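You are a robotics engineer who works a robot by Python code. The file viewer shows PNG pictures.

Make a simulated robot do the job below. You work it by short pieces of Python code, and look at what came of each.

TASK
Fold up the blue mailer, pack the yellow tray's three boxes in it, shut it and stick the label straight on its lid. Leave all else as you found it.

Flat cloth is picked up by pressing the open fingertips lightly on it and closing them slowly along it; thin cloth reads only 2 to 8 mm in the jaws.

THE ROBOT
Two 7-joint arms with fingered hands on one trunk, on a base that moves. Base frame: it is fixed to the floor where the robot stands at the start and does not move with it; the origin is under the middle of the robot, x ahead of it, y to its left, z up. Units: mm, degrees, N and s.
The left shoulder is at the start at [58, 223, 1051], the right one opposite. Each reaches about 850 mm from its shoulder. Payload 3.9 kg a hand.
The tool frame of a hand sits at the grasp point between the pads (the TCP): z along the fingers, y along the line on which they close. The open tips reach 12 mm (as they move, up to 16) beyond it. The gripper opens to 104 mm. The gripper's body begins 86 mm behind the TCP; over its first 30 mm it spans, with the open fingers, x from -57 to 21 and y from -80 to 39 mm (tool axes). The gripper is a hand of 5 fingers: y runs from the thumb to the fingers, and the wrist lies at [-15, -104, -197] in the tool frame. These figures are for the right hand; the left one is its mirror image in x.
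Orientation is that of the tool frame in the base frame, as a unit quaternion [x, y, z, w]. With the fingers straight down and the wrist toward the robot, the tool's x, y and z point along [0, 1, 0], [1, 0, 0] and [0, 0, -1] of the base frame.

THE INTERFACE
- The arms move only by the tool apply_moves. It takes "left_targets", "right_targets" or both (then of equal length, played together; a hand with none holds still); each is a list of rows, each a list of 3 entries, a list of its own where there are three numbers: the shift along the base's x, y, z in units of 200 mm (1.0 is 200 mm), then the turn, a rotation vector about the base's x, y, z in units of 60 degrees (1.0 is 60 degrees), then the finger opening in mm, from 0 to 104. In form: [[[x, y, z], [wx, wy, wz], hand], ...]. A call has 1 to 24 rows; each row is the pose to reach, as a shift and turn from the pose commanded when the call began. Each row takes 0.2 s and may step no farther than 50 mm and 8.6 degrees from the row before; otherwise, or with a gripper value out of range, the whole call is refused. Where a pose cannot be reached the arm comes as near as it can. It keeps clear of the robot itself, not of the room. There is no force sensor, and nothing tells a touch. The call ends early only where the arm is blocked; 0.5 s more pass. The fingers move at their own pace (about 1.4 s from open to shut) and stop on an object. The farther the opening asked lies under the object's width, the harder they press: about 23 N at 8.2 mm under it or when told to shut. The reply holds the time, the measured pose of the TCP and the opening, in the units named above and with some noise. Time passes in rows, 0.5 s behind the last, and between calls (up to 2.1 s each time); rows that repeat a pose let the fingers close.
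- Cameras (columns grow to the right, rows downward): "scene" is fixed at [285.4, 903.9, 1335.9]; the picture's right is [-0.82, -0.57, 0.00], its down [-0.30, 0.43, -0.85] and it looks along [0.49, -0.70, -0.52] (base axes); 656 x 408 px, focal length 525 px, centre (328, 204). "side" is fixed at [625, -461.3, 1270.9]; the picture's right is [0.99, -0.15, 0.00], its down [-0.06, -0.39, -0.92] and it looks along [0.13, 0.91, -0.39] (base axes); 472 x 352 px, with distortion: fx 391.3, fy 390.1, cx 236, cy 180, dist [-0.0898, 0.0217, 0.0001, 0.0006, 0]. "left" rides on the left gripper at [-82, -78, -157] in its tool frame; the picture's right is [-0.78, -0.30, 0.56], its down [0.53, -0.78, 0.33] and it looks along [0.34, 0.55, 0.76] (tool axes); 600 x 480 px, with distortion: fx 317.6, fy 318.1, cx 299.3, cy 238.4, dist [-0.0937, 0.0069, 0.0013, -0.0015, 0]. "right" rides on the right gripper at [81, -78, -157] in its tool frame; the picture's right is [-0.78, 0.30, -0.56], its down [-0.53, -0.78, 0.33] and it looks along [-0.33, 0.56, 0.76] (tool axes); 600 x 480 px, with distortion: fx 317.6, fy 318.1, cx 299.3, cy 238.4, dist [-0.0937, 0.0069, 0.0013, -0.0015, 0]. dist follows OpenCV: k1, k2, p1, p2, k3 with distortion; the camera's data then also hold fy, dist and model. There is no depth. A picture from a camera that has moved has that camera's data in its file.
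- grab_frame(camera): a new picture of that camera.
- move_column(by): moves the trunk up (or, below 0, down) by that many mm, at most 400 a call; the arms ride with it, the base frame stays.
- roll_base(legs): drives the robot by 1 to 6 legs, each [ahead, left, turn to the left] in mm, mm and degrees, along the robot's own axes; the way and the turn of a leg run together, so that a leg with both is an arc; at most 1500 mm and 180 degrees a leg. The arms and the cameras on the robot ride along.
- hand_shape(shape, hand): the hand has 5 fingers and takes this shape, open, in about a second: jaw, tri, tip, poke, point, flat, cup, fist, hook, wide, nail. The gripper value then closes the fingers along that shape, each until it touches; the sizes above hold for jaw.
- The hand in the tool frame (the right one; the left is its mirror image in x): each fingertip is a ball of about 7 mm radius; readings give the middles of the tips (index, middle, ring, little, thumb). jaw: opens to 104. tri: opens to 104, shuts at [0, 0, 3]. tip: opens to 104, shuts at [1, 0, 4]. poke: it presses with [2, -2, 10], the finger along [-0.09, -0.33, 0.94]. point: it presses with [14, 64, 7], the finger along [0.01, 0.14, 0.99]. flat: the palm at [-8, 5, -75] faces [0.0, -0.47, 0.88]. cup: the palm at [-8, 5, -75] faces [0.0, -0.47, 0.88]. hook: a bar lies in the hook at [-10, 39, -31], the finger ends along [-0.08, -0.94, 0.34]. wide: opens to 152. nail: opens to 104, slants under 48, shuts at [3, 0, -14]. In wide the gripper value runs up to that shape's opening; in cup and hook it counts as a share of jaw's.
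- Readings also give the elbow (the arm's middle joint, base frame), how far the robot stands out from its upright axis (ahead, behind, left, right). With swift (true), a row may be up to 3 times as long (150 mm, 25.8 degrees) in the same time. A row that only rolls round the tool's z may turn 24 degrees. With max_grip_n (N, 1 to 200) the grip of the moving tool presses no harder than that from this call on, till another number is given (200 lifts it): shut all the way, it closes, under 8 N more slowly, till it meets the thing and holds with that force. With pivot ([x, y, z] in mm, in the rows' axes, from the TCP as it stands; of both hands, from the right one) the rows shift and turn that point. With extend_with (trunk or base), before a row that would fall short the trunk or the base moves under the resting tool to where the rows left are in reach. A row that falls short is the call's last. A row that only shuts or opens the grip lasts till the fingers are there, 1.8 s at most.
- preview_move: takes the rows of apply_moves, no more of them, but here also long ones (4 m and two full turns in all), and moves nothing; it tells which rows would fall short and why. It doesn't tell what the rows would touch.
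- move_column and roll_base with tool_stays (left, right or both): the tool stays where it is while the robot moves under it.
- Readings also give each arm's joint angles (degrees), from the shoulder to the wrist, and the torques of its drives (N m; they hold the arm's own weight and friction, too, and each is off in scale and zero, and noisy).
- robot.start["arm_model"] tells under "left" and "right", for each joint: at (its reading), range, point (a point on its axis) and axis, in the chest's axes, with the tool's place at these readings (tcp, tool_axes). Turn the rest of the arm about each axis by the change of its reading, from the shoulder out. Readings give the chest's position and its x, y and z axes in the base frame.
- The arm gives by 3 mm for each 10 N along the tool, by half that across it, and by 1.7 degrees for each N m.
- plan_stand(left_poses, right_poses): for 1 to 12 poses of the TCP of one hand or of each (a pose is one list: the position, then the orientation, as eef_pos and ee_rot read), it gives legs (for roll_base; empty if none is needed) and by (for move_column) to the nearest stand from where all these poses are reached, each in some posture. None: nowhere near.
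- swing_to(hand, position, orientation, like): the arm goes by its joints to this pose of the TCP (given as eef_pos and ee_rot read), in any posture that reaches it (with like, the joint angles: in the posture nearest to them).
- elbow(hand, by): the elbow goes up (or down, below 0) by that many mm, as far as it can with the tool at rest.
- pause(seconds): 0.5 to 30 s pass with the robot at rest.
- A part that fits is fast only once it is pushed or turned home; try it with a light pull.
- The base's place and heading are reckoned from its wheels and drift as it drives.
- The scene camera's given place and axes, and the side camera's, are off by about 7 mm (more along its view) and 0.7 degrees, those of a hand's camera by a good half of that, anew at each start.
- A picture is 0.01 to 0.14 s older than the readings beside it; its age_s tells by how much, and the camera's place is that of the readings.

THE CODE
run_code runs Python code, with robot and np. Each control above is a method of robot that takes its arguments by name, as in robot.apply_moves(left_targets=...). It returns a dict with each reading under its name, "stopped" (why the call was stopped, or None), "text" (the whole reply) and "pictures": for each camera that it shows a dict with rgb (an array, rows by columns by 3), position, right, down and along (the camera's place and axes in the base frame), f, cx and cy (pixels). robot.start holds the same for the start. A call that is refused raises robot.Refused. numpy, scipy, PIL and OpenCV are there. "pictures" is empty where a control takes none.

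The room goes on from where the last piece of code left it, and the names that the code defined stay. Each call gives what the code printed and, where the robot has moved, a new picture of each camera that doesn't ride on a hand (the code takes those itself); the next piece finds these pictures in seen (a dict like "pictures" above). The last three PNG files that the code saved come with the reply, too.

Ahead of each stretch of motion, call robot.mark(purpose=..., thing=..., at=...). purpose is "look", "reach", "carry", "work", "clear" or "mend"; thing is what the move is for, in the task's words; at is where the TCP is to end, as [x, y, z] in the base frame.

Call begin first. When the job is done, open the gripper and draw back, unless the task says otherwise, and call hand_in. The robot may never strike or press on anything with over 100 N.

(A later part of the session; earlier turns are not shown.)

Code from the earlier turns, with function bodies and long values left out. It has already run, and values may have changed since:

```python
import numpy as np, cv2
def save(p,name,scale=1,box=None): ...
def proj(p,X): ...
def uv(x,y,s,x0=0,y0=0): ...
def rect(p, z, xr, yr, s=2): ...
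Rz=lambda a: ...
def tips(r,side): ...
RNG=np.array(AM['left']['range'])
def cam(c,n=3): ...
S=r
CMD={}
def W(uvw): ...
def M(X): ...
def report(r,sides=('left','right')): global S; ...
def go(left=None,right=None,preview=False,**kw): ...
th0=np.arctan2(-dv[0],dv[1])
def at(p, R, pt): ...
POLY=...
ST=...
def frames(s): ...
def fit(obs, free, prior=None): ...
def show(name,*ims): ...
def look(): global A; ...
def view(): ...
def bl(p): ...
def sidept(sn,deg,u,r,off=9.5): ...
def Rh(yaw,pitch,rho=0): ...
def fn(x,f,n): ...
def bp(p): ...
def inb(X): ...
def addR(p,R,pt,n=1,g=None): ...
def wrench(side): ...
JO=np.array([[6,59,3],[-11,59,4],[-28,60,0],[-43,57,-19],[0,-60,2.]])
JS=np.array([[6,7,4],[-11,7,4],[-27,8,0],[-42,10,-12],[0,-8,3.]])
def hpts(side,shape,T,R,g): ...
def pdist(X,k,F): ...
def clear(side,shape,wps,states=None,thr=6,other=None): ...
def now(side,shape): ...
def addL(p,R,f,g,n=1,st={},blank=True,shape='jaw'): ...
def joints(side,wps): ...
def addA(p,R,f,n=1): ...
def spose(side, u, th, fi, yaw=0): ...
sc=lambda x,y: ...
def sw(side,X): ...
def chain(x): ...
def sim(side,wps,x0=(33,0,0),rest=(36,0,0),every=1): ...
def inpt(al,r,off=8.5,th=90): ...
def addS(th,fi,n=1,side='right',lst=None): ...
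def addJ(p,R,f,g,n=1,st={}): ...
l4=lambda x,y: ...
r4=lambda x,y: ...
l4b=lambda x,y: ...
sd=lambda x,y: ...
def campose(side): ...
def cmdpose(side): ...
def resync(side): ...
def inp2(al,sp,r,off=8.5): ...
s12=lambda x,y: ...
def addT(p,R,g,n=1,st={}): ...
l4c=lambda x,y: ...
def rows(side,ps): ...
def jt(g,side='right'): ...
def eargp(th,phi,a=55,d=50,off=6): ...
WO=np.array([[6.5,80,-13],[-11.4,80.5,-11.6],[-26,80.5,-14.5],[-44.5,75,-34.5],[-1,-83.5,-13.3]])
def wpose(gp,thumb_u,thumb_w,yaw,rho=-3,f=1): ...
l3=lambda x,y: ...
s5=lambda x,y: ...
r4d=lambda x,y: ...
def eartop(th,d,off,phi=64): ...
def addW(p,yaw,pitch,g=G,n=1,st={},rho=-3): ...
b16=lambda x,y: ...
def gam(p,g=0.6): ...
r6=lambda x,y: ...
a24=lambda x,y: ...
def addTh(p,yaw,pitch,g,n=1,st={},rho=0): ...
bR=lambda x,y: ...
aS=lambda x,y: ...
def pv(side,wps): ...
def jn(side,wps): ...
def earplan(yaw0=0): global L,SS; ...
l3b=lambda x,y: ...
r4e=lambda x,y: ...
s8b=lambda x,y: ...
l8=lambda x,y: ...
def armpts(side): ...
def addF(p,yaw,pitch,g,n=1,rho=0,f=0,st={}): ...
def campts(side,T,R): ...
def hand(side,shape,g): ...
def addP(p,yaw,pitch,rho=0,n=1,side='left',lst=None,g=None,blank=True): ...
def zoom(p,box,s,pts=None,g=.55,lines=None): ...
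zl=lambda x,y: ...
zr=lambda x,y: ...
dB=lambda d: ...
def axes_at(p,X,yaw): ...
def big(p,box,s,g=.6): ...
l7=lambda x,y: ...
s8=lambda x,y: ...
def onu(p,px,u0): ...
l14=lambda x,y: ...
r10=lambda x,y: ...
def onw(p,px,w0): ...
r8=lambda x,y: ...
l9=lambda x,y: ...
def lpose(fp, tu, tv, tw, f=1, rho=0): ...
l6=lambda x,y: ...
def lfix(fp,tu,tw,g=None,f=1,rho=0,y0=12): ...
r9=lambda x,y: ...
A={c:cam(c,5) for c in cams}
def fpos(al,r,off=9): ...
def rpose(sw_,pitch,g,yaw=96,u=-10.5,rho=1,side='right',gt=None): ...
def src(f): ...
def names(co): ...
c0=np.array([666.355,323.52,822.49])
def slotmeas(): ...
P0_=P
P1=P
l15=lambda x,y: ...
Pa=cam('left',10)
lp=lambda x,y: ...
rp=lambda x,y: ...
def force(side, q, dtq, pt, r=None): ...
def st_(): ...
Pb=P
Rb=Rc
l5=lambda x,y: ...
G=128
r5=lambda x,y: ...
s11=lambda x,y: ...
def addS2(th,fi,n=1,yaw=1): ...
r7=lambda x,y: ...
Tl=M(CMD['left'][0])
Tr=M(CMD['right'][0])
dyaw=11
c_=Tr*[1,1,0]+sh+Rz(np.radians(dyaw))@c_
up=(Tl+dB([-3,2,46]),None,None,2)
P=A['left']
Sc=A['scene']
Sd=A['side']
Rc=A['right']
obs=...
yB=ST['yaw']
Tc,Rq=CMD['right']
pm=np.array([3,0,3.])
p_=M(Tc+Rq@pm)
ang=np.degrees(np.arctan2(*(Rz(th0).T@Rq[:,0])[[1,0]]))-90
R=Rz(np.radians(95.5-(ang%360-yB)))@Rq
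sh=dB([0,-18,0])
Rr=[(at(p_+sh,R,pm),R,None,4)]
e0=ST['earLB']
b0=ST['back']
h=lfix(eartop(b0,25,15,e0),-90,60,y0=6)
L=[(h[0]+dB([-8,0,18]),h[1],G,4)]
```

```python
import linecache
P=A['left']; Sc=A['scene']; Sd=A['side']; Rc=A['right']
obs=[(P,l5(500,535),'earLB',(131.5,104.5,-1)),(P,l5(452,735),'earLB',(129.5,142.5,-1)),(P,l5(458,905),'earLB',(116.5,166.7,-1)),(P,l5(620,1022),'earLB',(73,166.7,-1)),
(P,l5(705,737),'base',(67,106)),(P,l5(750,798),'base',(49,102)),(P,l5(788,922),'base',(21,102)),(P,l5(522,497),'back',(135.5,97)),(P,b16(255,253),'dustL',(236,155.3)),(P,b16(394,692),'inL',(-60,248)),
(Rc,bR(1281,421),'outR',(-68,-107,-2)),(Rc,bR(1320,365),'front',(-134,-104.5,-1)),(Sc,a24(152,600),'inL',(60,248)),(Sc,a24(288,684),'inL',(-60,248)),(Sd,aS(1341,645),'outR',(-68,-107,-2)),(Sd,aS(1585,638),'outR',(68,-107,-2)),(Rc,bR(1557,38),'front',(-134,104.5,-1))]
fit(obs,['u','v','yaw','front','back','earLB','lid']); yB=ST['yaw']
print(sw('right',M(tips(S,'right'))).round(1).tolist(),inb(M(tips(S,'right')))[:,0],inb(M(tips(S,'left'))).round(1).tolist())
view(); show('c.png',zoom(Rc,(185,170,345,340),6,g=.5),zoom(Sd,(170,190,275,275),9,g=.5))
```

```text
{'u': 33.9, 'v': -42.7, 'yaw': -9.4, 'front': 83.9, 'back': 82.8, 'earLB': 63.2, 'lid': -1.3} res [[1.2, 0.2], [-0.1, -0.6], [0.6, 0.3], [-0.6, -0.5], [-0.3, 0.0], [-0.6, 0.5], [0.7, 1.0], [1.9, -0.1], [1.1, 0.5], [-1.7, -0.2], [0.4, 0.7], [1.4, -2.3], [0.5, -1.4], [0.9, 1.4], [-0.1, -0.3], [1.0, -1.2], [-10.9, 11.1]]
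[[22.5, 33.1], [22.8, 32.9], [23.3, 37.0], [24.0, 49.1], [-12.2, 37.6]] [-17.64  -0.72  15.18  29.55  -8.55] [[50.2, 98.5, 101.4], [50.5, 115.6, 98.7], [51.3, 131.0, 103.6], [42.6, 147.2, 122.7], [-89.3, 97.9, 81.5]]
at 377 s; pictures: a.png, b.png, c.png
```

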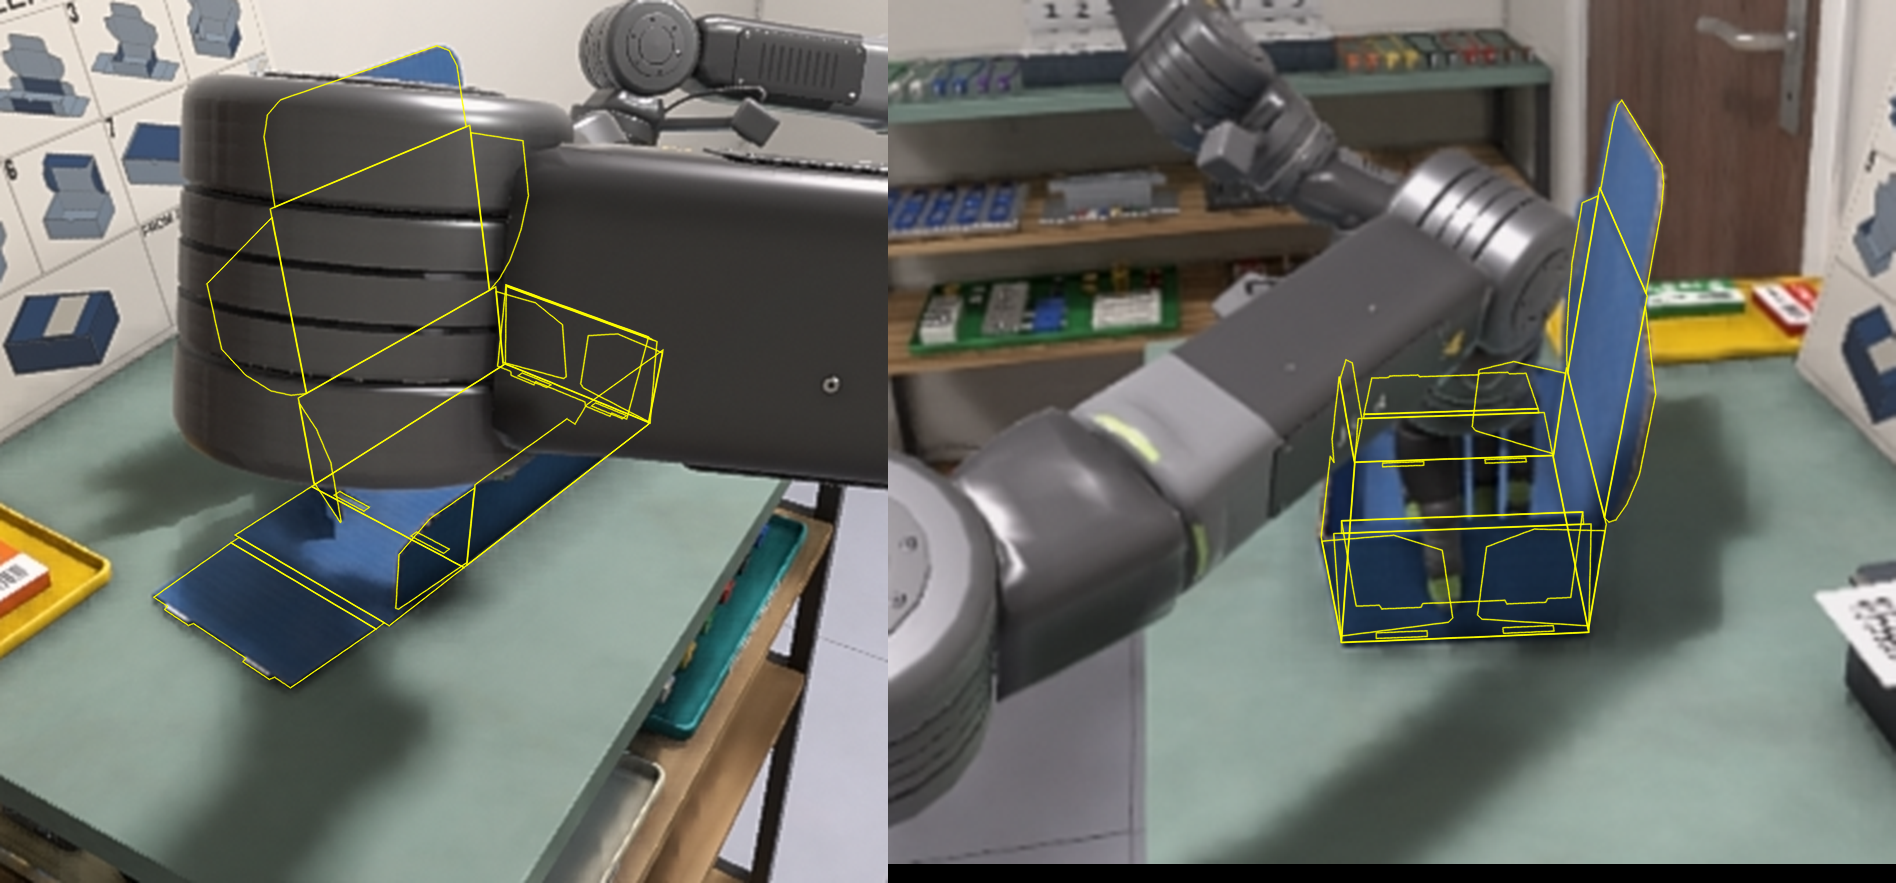

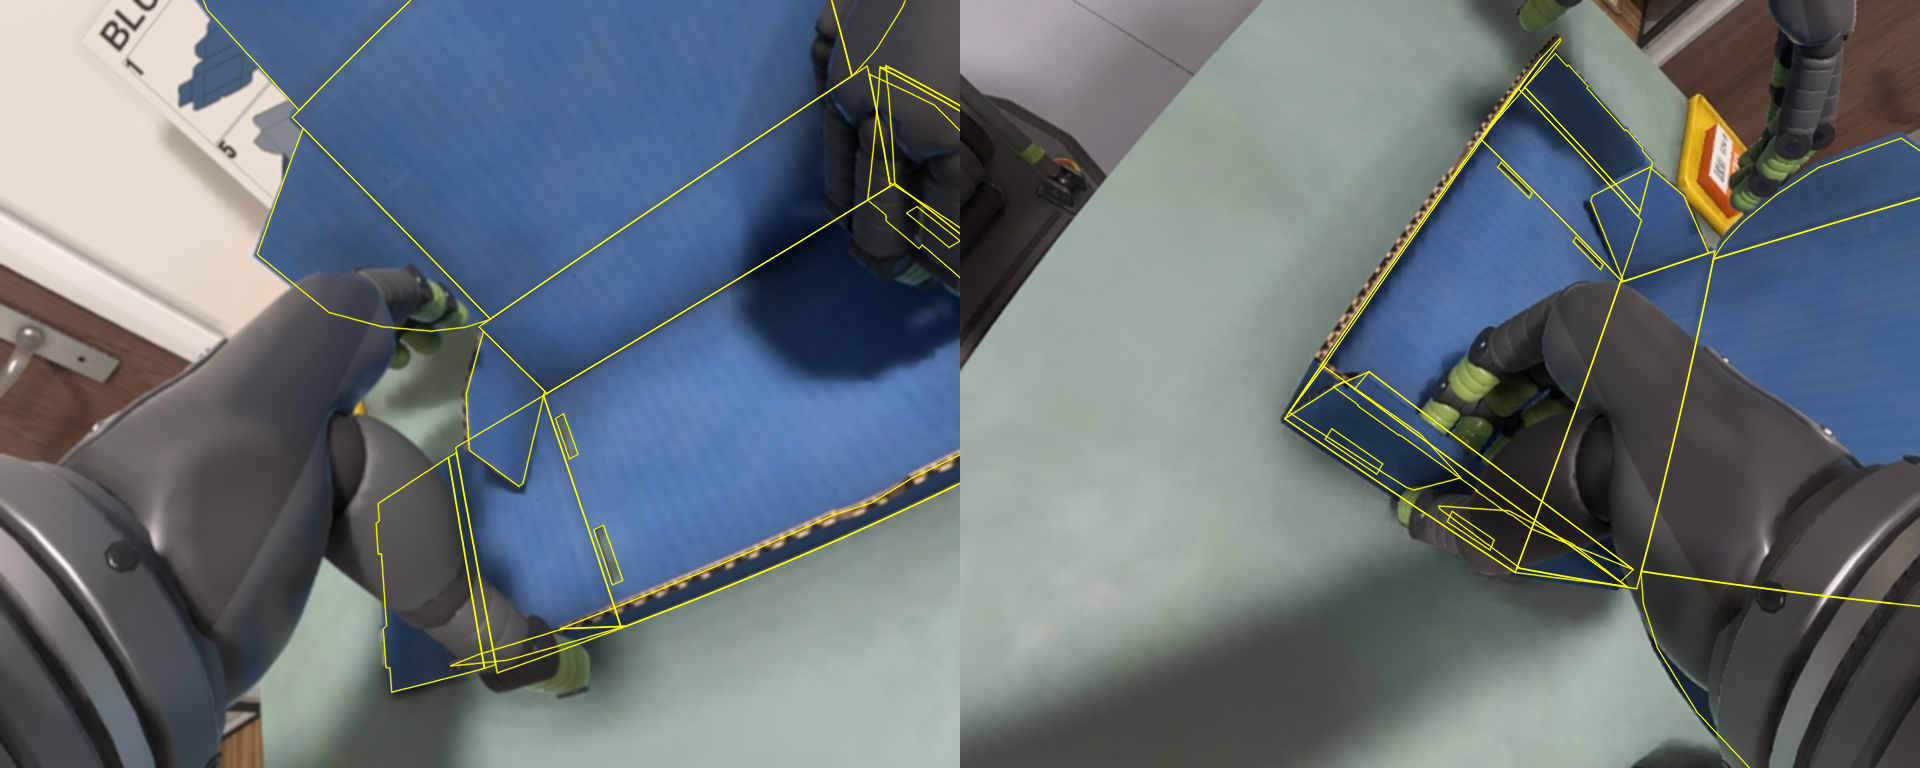

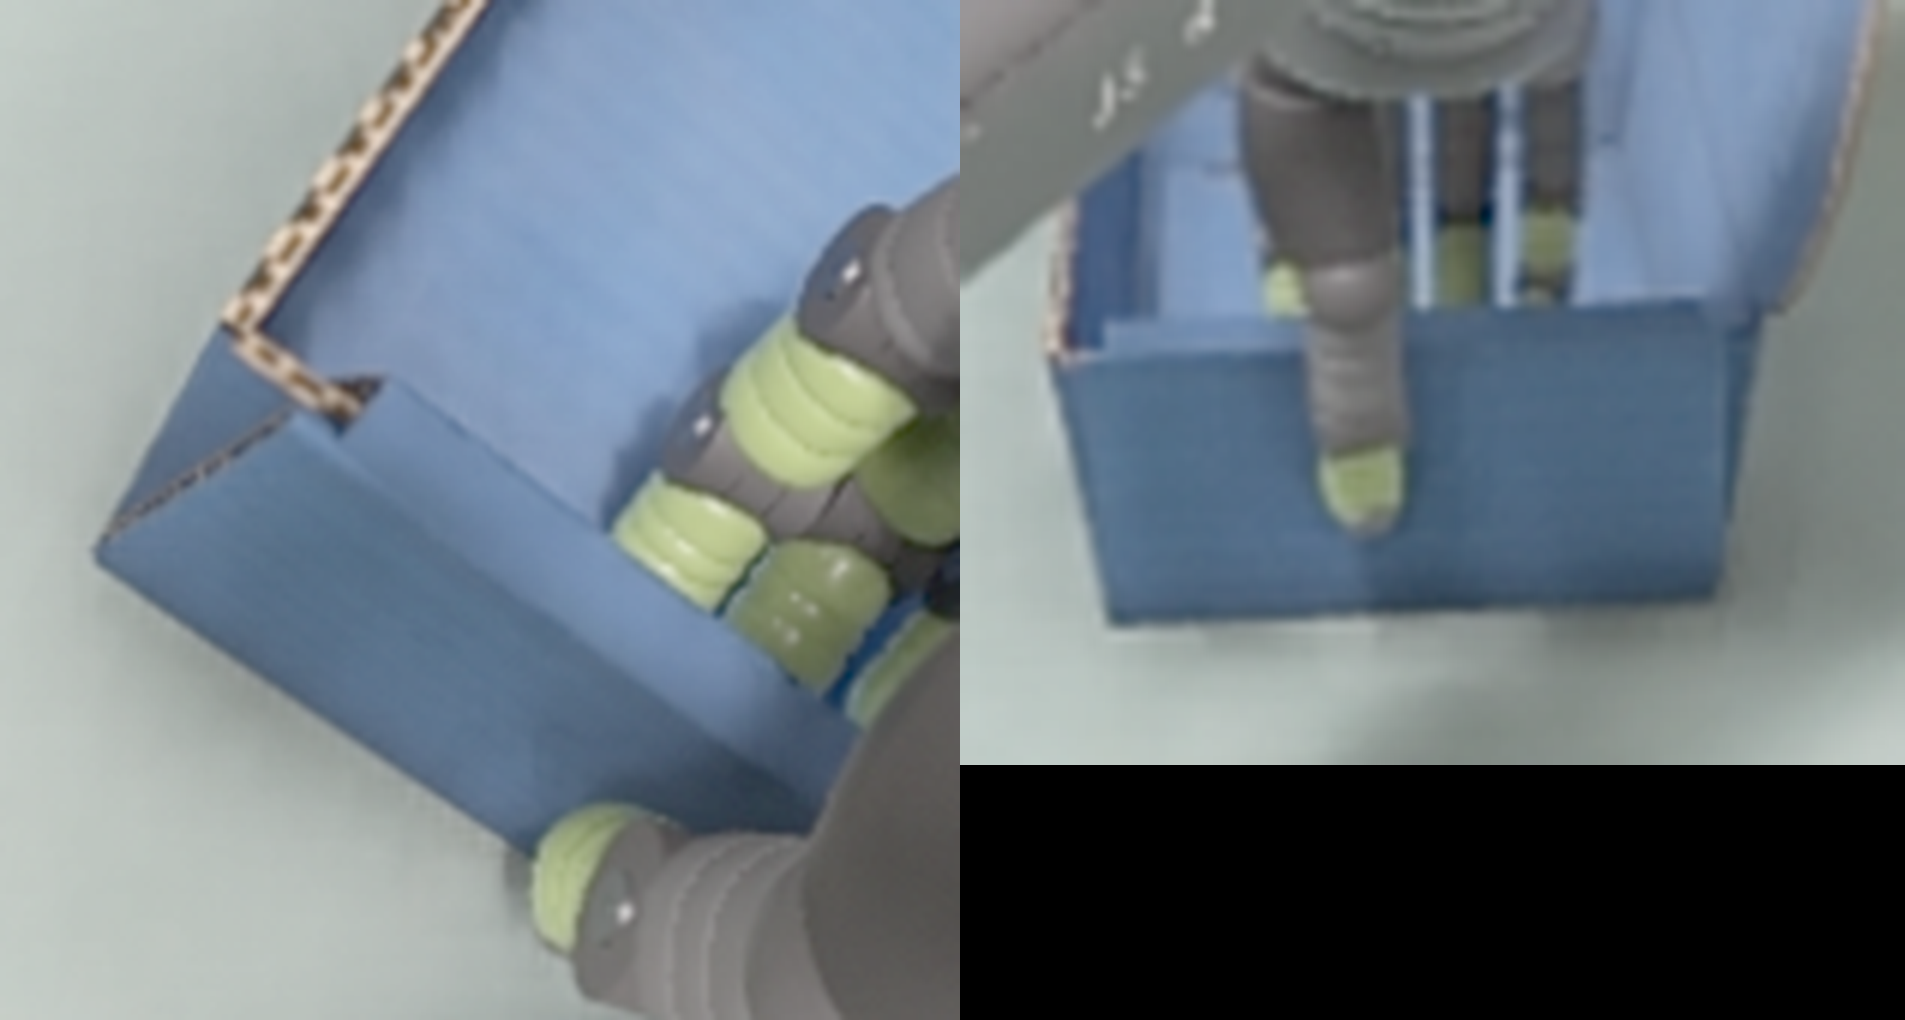

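```python
tot=0
for n_ in ['P0_','P1','Pa','Pb']:
    p_=globals()[n_]; print(n_,M(p_['position']).round(1))
show('c.png',big(P1,(210,10,350,170),6,.45),big(Pa,(210,10,350,170),6,.45))
show('d.png',big(P0_,(150,0,450,240),3,.45),big(Pb,(240,120,400,300),5,.45))
```

```text
P0_ [-115.9   67.3  170.3]
P1 [-114.2   64.9  170.2]
Pa [-113.7   64.8  170.9]
Pb [-126.8   14.2  194.2]
at 377 s; pictures: c.png, d.png
```

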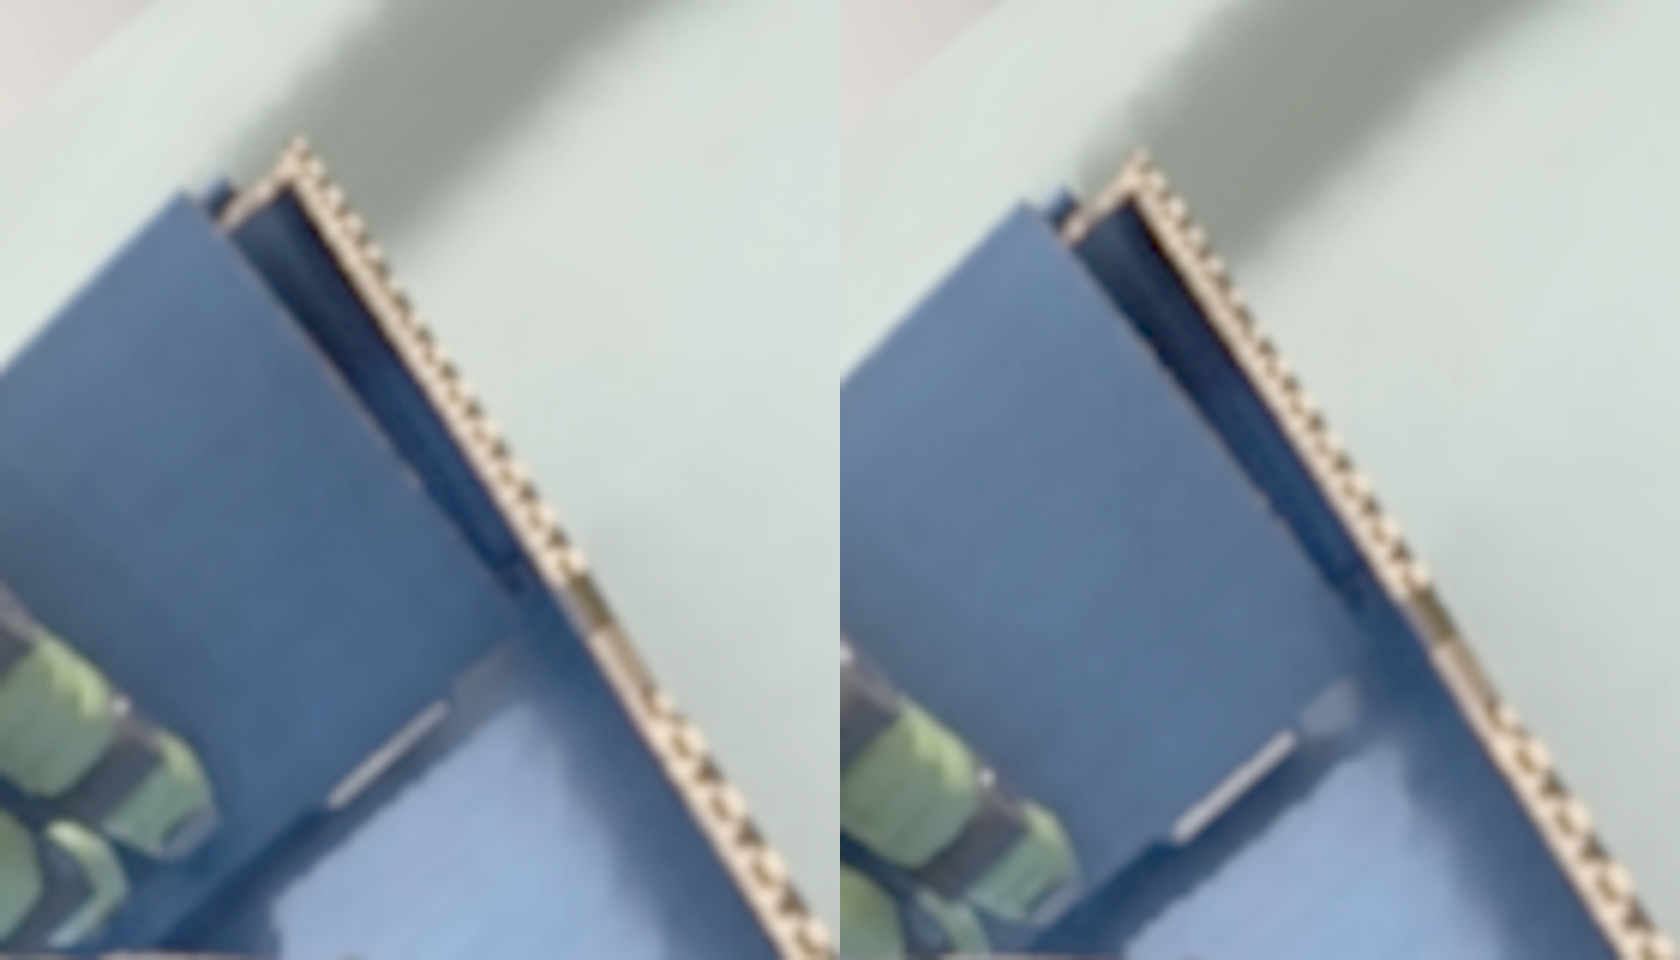

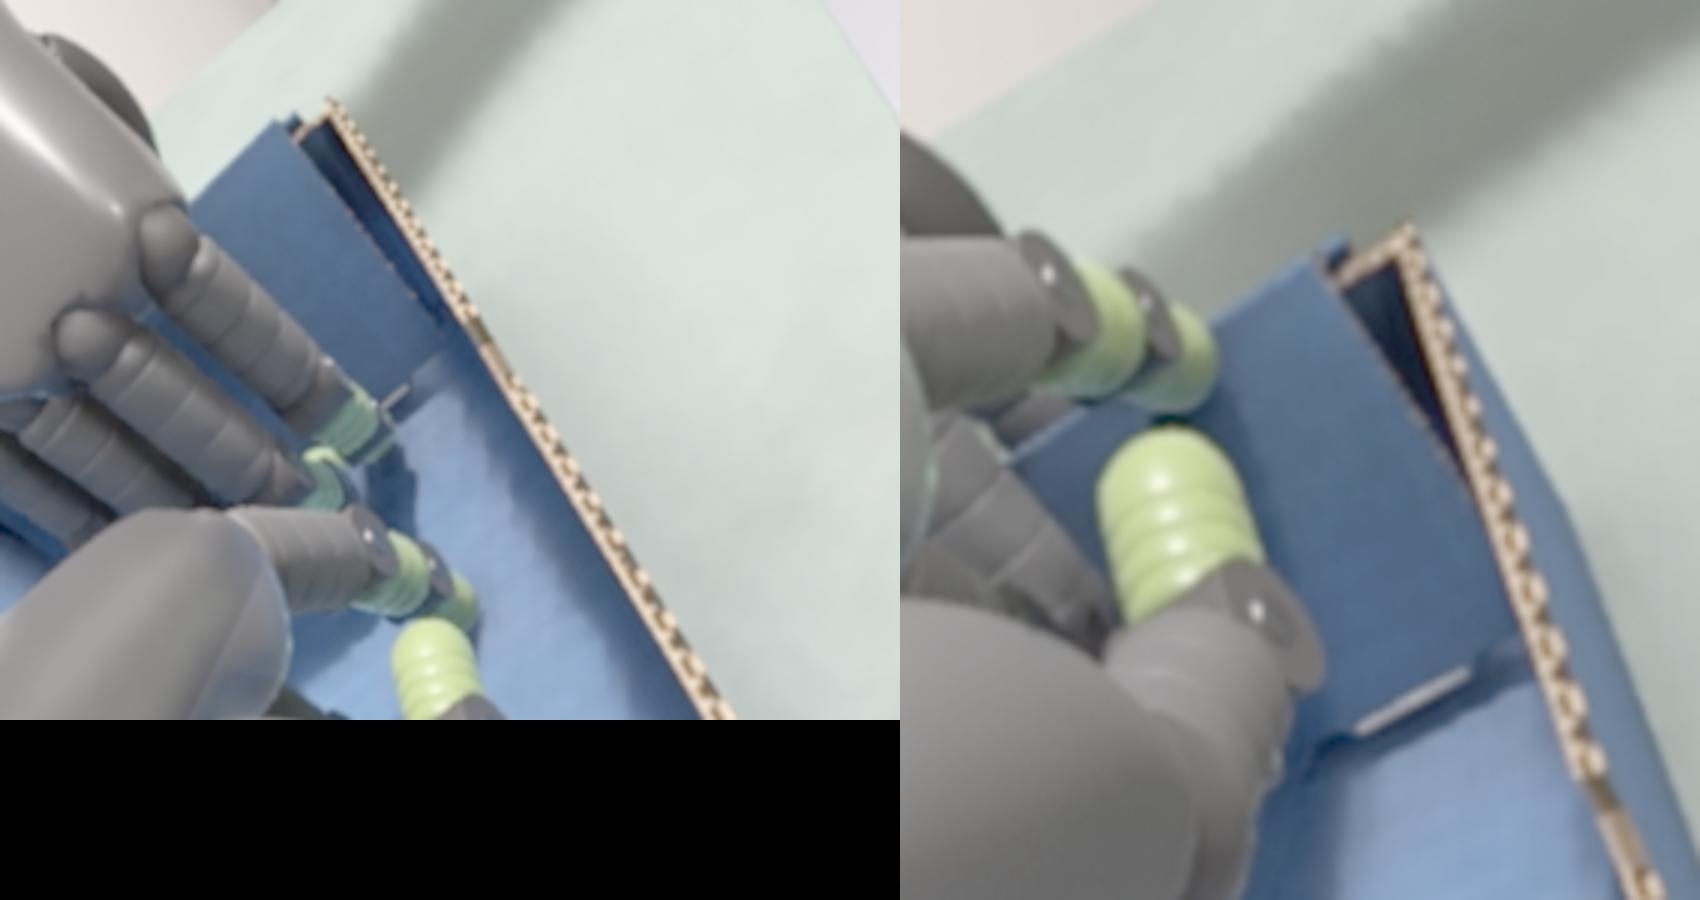

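```python
Rc=cam('right',16); Sd=cam('side',24)
import matplotlib
print(inb(M(Rc['position'])),inb(M(Sd['position'])))
def rect(p,u0,u1,w0,w1,s0,sc=14,n=1):
    # resample the picture onto the plane s=s0 (s inward from the right crease)
    uu,ww=np.meshgrid(np.arange(u0,u1,1/sc),np.arange(w1,w0,-1/sc))
    X=np.c_[uu.ravel(),np.full(uu.size,-107+s0),ww.ravel()]; B=frames(ST)['base']; X=X@B[:3,:3].T+B[:3,3]
    px=proj(p,W(X)).astype(np.float32).reshape(uu.shape+(2,))
    return cv2.remap(gam(p,.5),px[...,0],px[...,1],cv2.INTER_CUBIC)
def recw(p,u0,u1,s0,s1,w0,sc=14):
    uu,ss=np.meshgrid(np.arange(u0,u1,1/sc),np.arange(s1,s0,-1/sc))
    X=np.c_[uu.ravel(),-107+ss.ravel(),np.full(uu.size,w0)]; B=frames(ST)['base']; X=X@B[:3,:3].T+B[:3,3]
    px=proj(p,W(X)).astype(np.float32).reshape(uu.shape+(2,))
    return cv2.remap(gam(p,.5),px[...,0],px[...,1],cv2.INTER_CUBIC)
import cv2
show('c.png',recw(Rc,-85,-20,-20,25,70),rect(Sd,-85,-20,45,90,0))
show('d.png',big(Rc,(215,215,265,255),20,.5),big(Sd,(175,215,215,240),22,.5))
```

```text
Traceback (most recent call last):
  File "code267", line 2, in <module>
    import matplotlib
ModuleNotFoundError: No module named 'matplotlib'
at 377 s; pictures: none, as the robot has not moved
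```

```python
import cv2
print(inb(M(Rc['position'])),inb(M(Sd['position'])))
def rect(p,u0,u1,w0,w1,s0,sc=14,sg=-1,g=.5):
    # resample the picture onto the plane s=s0 (s inward from the crease)
    uu,ww=np.meshgrid(np.arange(u0,u1,1/sc),np.arange(w1,w0,-1/sc))
    X=np.c_[uu.ravel(),np.full(uu.size,sg*(107-s0)),ww.ravel()]; B=frames(ST)['base']; X=X@B[:3,:3].T+B[:3,3]
    px=proj(p,W(X)).astype(np.float32).reshape(uu.shape+(2,))
    return cv2.remap(gam(p,g),px[...,0],px[...,1],cv2.INTER_CUBIC)
def recw(p,u0,u1,s0,s1,w0,sc=14,sg=-1,g=.5):
    uu,ss=np.meshgrid(np.arange(u0,u1,1/sc),np.arange(s1,s0,-1/sc))
    X=np.c_[uu.ravel(),sg*(107-ss.ravel()),np.full(uu.size,w0)]; B=frames(ST)['base']; X=X@B[:3,:3].T+B[:3,3]
    px=proj(p,W(X)).astype(np.float32).reshape(uu.shape+(2,))
    return cv2.remap(gam(p,g),px[...,0],px[...,1],cv2.INTER_CUBIC)
show('c.png',recw(Rc,-85,-20,-20,25,70),rect(Sd,-85,-20,45,90,0))
show('d.png',big(Rc,(215,215,265,255),20,.5),big(Sd,(175,215,215,240),22,.5))
```

```text
[[ -92.79 -166.1   209.14]] [[ -15.21 -753.87  445.87]]
Traceback (most recent call last):
  File "code268", line 14, in <module>
    show('c.png',recw(Rc,-85,-20,-20,25,70),rect(Sd,-85,-20,45,90,0))
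                 ~~~~^^^^^^^^^^^^^^^^^^^^^^
  File "code268", line 12, in recw
    px=proj(p,W(X)).astype(np.float32).reshape(uu.shape+(2,))
              ~^^^
  File "code15", line 3, in W
    def W(uvw): return c0+Rz(th0)@np.array(uvw,float)
                          ~~~~~~~^~~~~~~~~~~~~~~~~~~~
ValueError: matmul: Input operand 1 has a mismatch in its core dimension 0, with gufunc signature (n?,k),(k,m?)->(n?,m?) (size 573300 is different from 3)
at 377 s; pictures: none, as the robot has not moved
```

```python
Wn=lambda X:c0+np.atleast_2d(X)@Rz(th0).T
def warp(p,X,shape,g):
    B=frames(ST)['base']; X=X@B[:3,:3].T+B[:3,3]
    px=proj(p,Wn(X)).astype(np.float32).reshape(shape+(2,))
    return cv2.remap(gam(p,g),px[...,0],px[...,1],cv2.INTER_CUBIC)
def rect(p,u0,u1,w0,w1,s0,sc=14,sg=-1,g=.5):
    uu,ww=np.meshgrid(np.arange(u0,u1,1/sc),np.arange(w1,w0,-1/sc))
    return warp(p,np.c_[uu.ravel(),np.full(uu.size,sg*(107-s0)),ww.ravel()],uu.shape,g)
def recw(p,u0,u1,s0,s1,w0,sc=14,sg=-1,g=.5):
    uu,ss=np.meshgrid(np.arange(u0,u1,1/sc),np.arange(s1,s0,-1/sc))
    return warp(p,np.c_[uu.ravel(),sg*(107-ss.ravel()),np.full(uu.size,w0)],uu.shape,g)
show('c.png',recw(Rc,-85,-20,-20,25,70),rect(Sd,-85,-20,45,90,0))
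show('d.png',big(Rc,(215,215,265,255),20,.5),big(Sd,(175,215,215,240),22,.5))
```

```text
at 377 s; pictures: c.png, d.png
```

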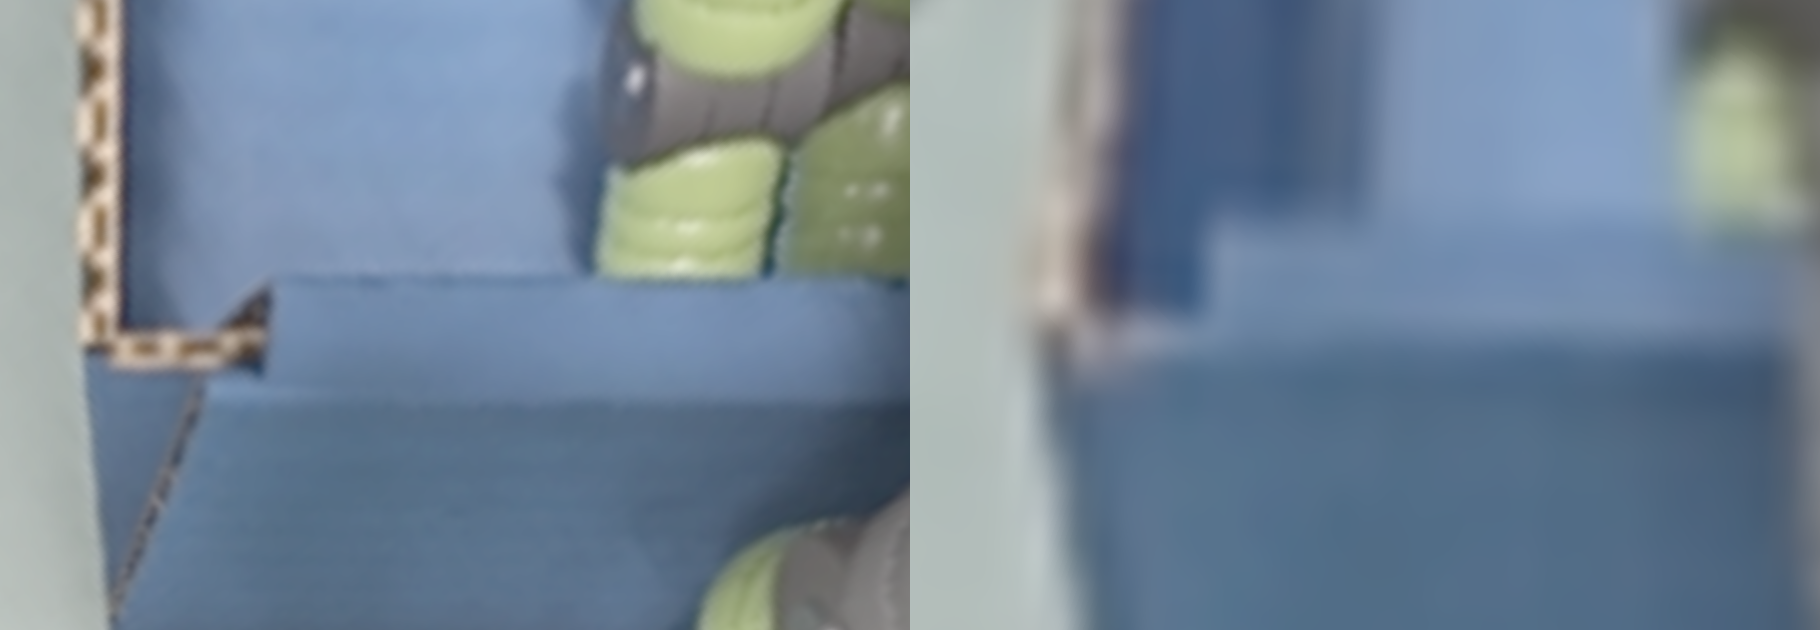

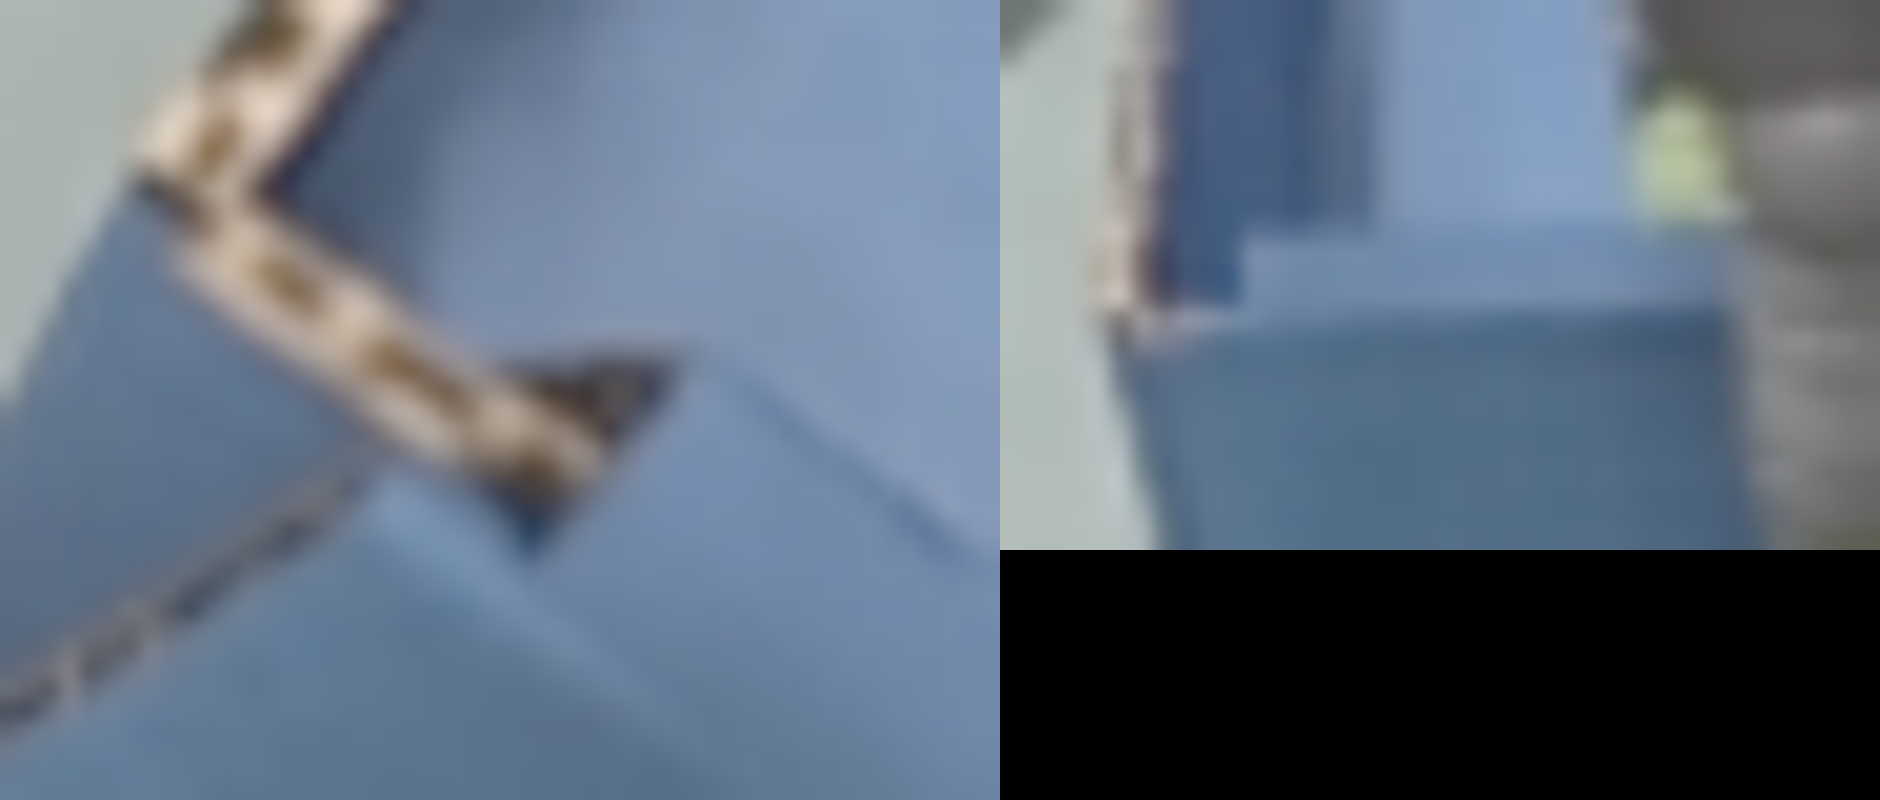

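```python
print(M(Rb['position']),M(Rc['position']))
show('c.png',big(Rb,(215,150,345,260),8,.5),big(Rc,(195,180,305,290),8,.5))
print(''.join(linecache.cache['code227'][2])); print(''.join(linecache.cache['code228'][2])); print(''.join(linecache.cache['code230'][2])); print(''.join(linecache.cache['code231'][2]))
```

```text
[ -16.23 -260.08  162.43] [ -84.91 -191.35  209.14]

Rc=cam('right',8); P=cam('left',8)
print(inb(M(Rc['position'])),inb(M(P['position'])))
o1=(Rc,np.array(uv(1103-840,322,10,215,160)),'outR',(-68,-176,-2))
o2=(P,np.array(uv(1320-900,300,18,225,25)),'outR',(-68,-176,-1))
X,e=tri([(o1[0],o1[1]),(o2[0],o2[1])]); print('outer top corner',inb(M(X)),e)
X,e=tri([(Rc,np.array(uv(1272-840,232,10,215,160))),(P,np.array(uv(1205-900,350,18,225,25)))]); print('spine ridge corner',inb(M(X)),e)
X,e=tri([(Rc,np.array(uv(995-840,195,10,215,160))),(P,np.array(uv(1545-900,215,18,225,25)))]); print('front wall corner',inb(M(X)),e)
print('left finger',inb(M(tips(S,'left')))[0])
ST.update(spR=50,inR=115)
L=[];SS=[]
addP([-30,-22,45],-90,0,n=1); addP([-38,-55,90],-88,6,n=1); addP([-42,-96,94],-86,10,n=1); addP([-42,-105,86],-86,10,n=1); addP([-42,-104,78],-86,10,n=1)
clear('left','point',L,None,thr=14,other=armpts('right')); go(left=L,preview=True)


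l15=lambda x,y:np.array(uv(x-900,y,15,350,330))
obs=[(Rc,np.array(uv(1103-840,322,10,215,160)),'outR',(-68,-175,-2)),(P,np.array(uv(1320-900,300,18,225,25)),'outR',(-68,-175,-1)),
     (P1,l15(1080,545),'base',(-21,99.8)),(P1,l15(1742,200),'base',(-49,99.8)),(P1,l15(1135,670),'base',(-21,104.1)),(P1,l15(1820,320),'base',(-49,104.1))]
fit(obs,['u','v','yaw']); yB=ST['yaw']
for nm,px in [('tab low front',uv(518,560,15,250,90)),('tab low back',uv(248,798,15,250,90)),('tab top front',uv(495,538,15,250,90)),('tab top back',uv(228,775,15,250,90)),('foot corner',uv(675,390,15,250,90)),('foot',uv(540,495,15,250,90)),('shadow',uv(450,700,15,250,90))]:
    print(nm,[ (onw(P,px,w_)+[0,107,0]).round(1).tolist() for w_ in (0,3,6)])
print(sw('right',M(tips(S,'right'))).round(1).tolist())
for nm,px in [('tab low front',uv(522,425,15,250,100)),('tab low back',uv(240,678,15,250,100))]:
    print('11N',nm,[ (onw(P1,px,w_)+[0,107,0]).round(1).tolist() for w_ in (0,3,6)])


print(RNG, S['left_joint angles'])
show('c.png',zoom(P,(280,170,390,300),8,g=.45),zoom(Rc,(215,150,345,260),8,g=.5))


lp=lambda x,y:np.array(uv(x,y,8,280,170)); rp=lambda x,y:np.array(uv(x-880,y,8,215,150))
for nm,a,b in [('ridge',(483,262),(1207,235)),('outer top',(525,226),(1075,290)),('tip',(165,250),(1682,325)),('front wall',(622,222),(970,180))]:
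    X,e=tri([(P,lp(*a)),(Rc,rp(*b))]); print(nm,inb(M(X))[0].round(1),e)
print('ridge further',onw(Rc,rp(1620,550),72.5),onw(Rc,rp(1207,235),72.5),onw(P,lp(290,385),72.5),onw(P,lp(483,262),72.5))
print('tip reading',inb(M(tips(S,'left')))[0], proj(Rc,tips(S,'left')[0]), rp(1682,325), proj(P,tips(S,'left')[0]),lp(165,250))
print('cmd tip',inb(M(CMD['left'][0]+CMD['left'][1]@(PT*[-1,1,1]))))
at 377 s; pictures: c.png
```

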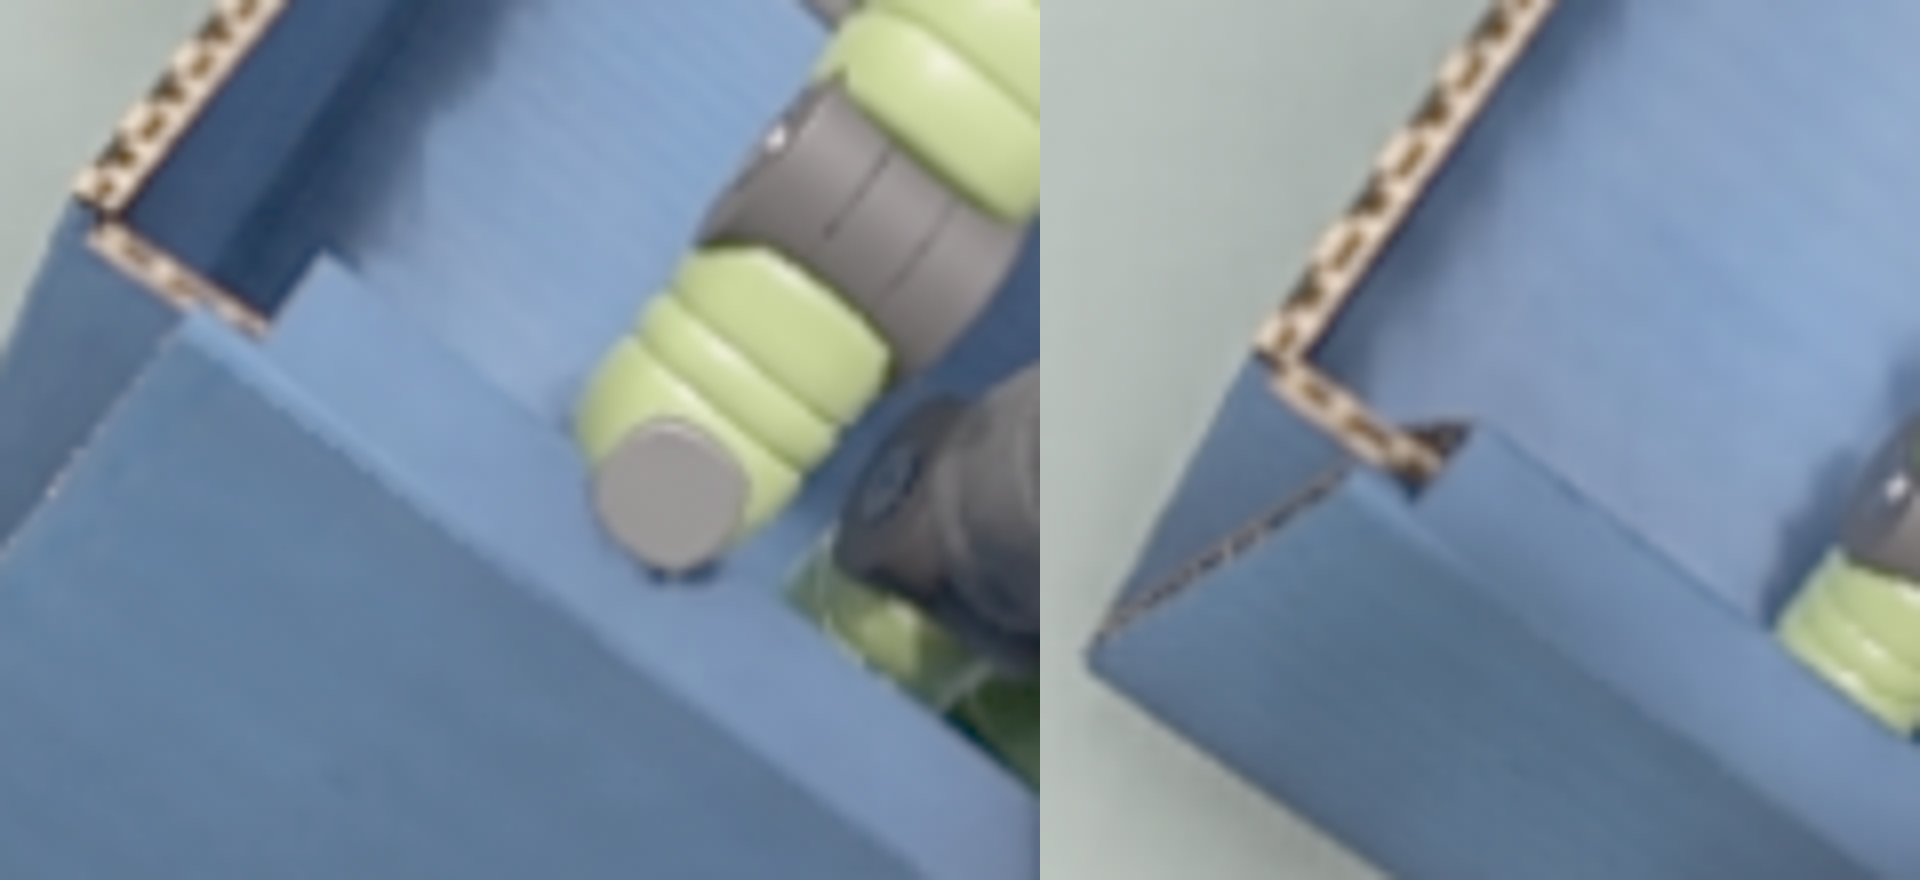

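```python
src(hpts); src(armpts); print(JS.tolist(),JO.tolist(),WO.tolist()); print(RNG)
L=[];SS=[]
def addT(p,yaw,pitch,g,n=1,rho=0): 
    R=Rh(yB+yaw,pitch,rho); L.append((bp(p),R,g,n)); SS.append({}); print(inb(bp(p)+jt(g,'left')@(Rz(th0).T@R).T)[[0,1,2,4]].round(1).tolist())
addT([-22,92,108],-14,4,110); addT([-30,68,92],-62,1,86); addT([-33,58,48],-88,0,80); addT([-33,56,14],-90,-1,80); addT([-33,57,5],-90,-1,80)
clear('left','jaw',L,None,thr=12,other=armpts('right')); go(left=L,preview=True); joints('left',L)
```

```text
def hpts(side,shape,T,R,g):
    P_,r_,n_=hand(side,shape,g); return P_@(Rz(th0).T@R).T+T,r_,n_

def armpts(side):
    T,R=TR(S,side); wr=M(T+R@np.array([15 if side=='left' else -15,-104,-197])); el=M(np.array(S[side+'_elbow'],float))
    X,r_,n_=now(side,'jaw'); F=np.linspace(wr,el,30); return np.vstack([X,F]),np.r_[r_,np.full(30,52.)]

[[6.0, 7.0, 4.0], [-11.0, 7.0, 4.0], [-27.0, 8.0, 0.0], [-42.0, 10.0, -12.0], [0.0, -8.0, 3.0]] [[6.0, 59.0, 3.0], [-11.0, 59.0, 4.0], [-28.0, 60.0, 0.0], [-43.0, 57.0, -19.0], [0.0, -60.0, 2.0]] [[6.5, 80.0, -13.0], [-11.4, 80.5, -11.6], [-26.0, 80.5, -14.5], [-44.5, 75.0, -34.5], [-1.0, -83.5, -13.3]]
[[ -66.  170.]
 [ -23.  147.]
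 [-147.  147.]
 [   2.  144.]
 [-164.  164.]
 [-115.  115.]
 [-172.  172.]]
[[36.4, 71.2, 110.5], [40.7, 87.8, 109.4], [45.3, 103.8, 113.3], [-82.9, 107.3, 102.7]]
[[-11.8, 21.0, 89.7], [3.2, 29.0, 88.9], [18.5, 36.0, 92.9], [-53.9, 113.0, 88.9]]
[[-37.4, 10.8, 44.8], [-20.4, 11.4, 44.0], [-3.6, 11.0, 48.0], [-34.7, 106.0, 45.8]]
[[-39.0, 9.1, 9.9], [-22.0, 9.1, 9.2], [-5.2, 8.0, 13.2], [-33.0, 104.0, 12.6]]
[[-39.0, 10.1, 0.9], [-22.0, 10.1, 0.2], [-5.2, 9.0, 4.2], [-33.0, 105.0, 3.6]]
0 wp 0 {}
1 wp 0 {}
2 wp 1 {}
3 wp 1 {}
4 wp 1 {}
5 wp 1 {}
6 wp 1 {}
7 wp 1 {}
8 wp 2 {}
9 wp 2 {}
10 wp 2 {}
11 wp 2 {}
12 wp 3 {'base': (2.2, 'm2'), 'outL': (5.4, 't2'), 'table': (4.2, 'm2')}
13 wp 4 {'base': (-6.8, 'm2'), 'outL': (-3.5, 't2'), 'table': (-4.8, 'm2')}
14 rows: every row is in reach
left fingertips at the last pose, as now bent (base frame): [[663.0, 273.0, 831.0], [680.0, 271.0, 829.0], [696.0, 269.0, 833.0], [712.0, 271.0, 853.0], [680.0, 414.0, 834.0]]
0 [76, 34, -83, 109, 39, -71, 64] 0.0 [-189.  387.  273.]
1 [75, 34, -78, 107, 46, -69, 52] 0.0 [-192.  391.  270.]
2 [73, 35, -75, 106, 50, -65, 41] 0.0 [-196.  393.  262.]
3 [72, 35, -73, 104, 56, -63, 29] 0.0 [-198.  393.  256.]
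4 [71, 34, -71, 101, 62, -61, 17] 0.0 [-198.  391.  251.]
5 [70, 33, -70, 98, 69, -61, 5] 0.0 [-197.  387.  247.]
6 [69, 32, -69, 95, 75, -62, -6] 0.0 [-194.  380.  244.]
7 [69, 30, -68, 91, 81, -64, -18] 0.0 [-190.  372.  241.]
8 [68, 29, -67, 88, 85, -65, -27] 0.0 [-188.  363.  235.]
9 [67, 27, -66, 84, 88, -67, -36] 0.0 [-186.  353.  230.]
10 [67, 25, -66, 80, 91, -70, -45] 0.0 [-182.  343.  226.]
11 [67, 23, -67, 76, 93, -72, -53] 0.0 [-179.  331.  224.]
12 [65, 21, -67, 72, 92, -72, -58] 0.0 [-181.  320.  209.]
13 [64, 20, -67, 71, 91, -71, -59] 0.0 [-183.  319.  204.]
at 377 s; pictures: scene, side
```

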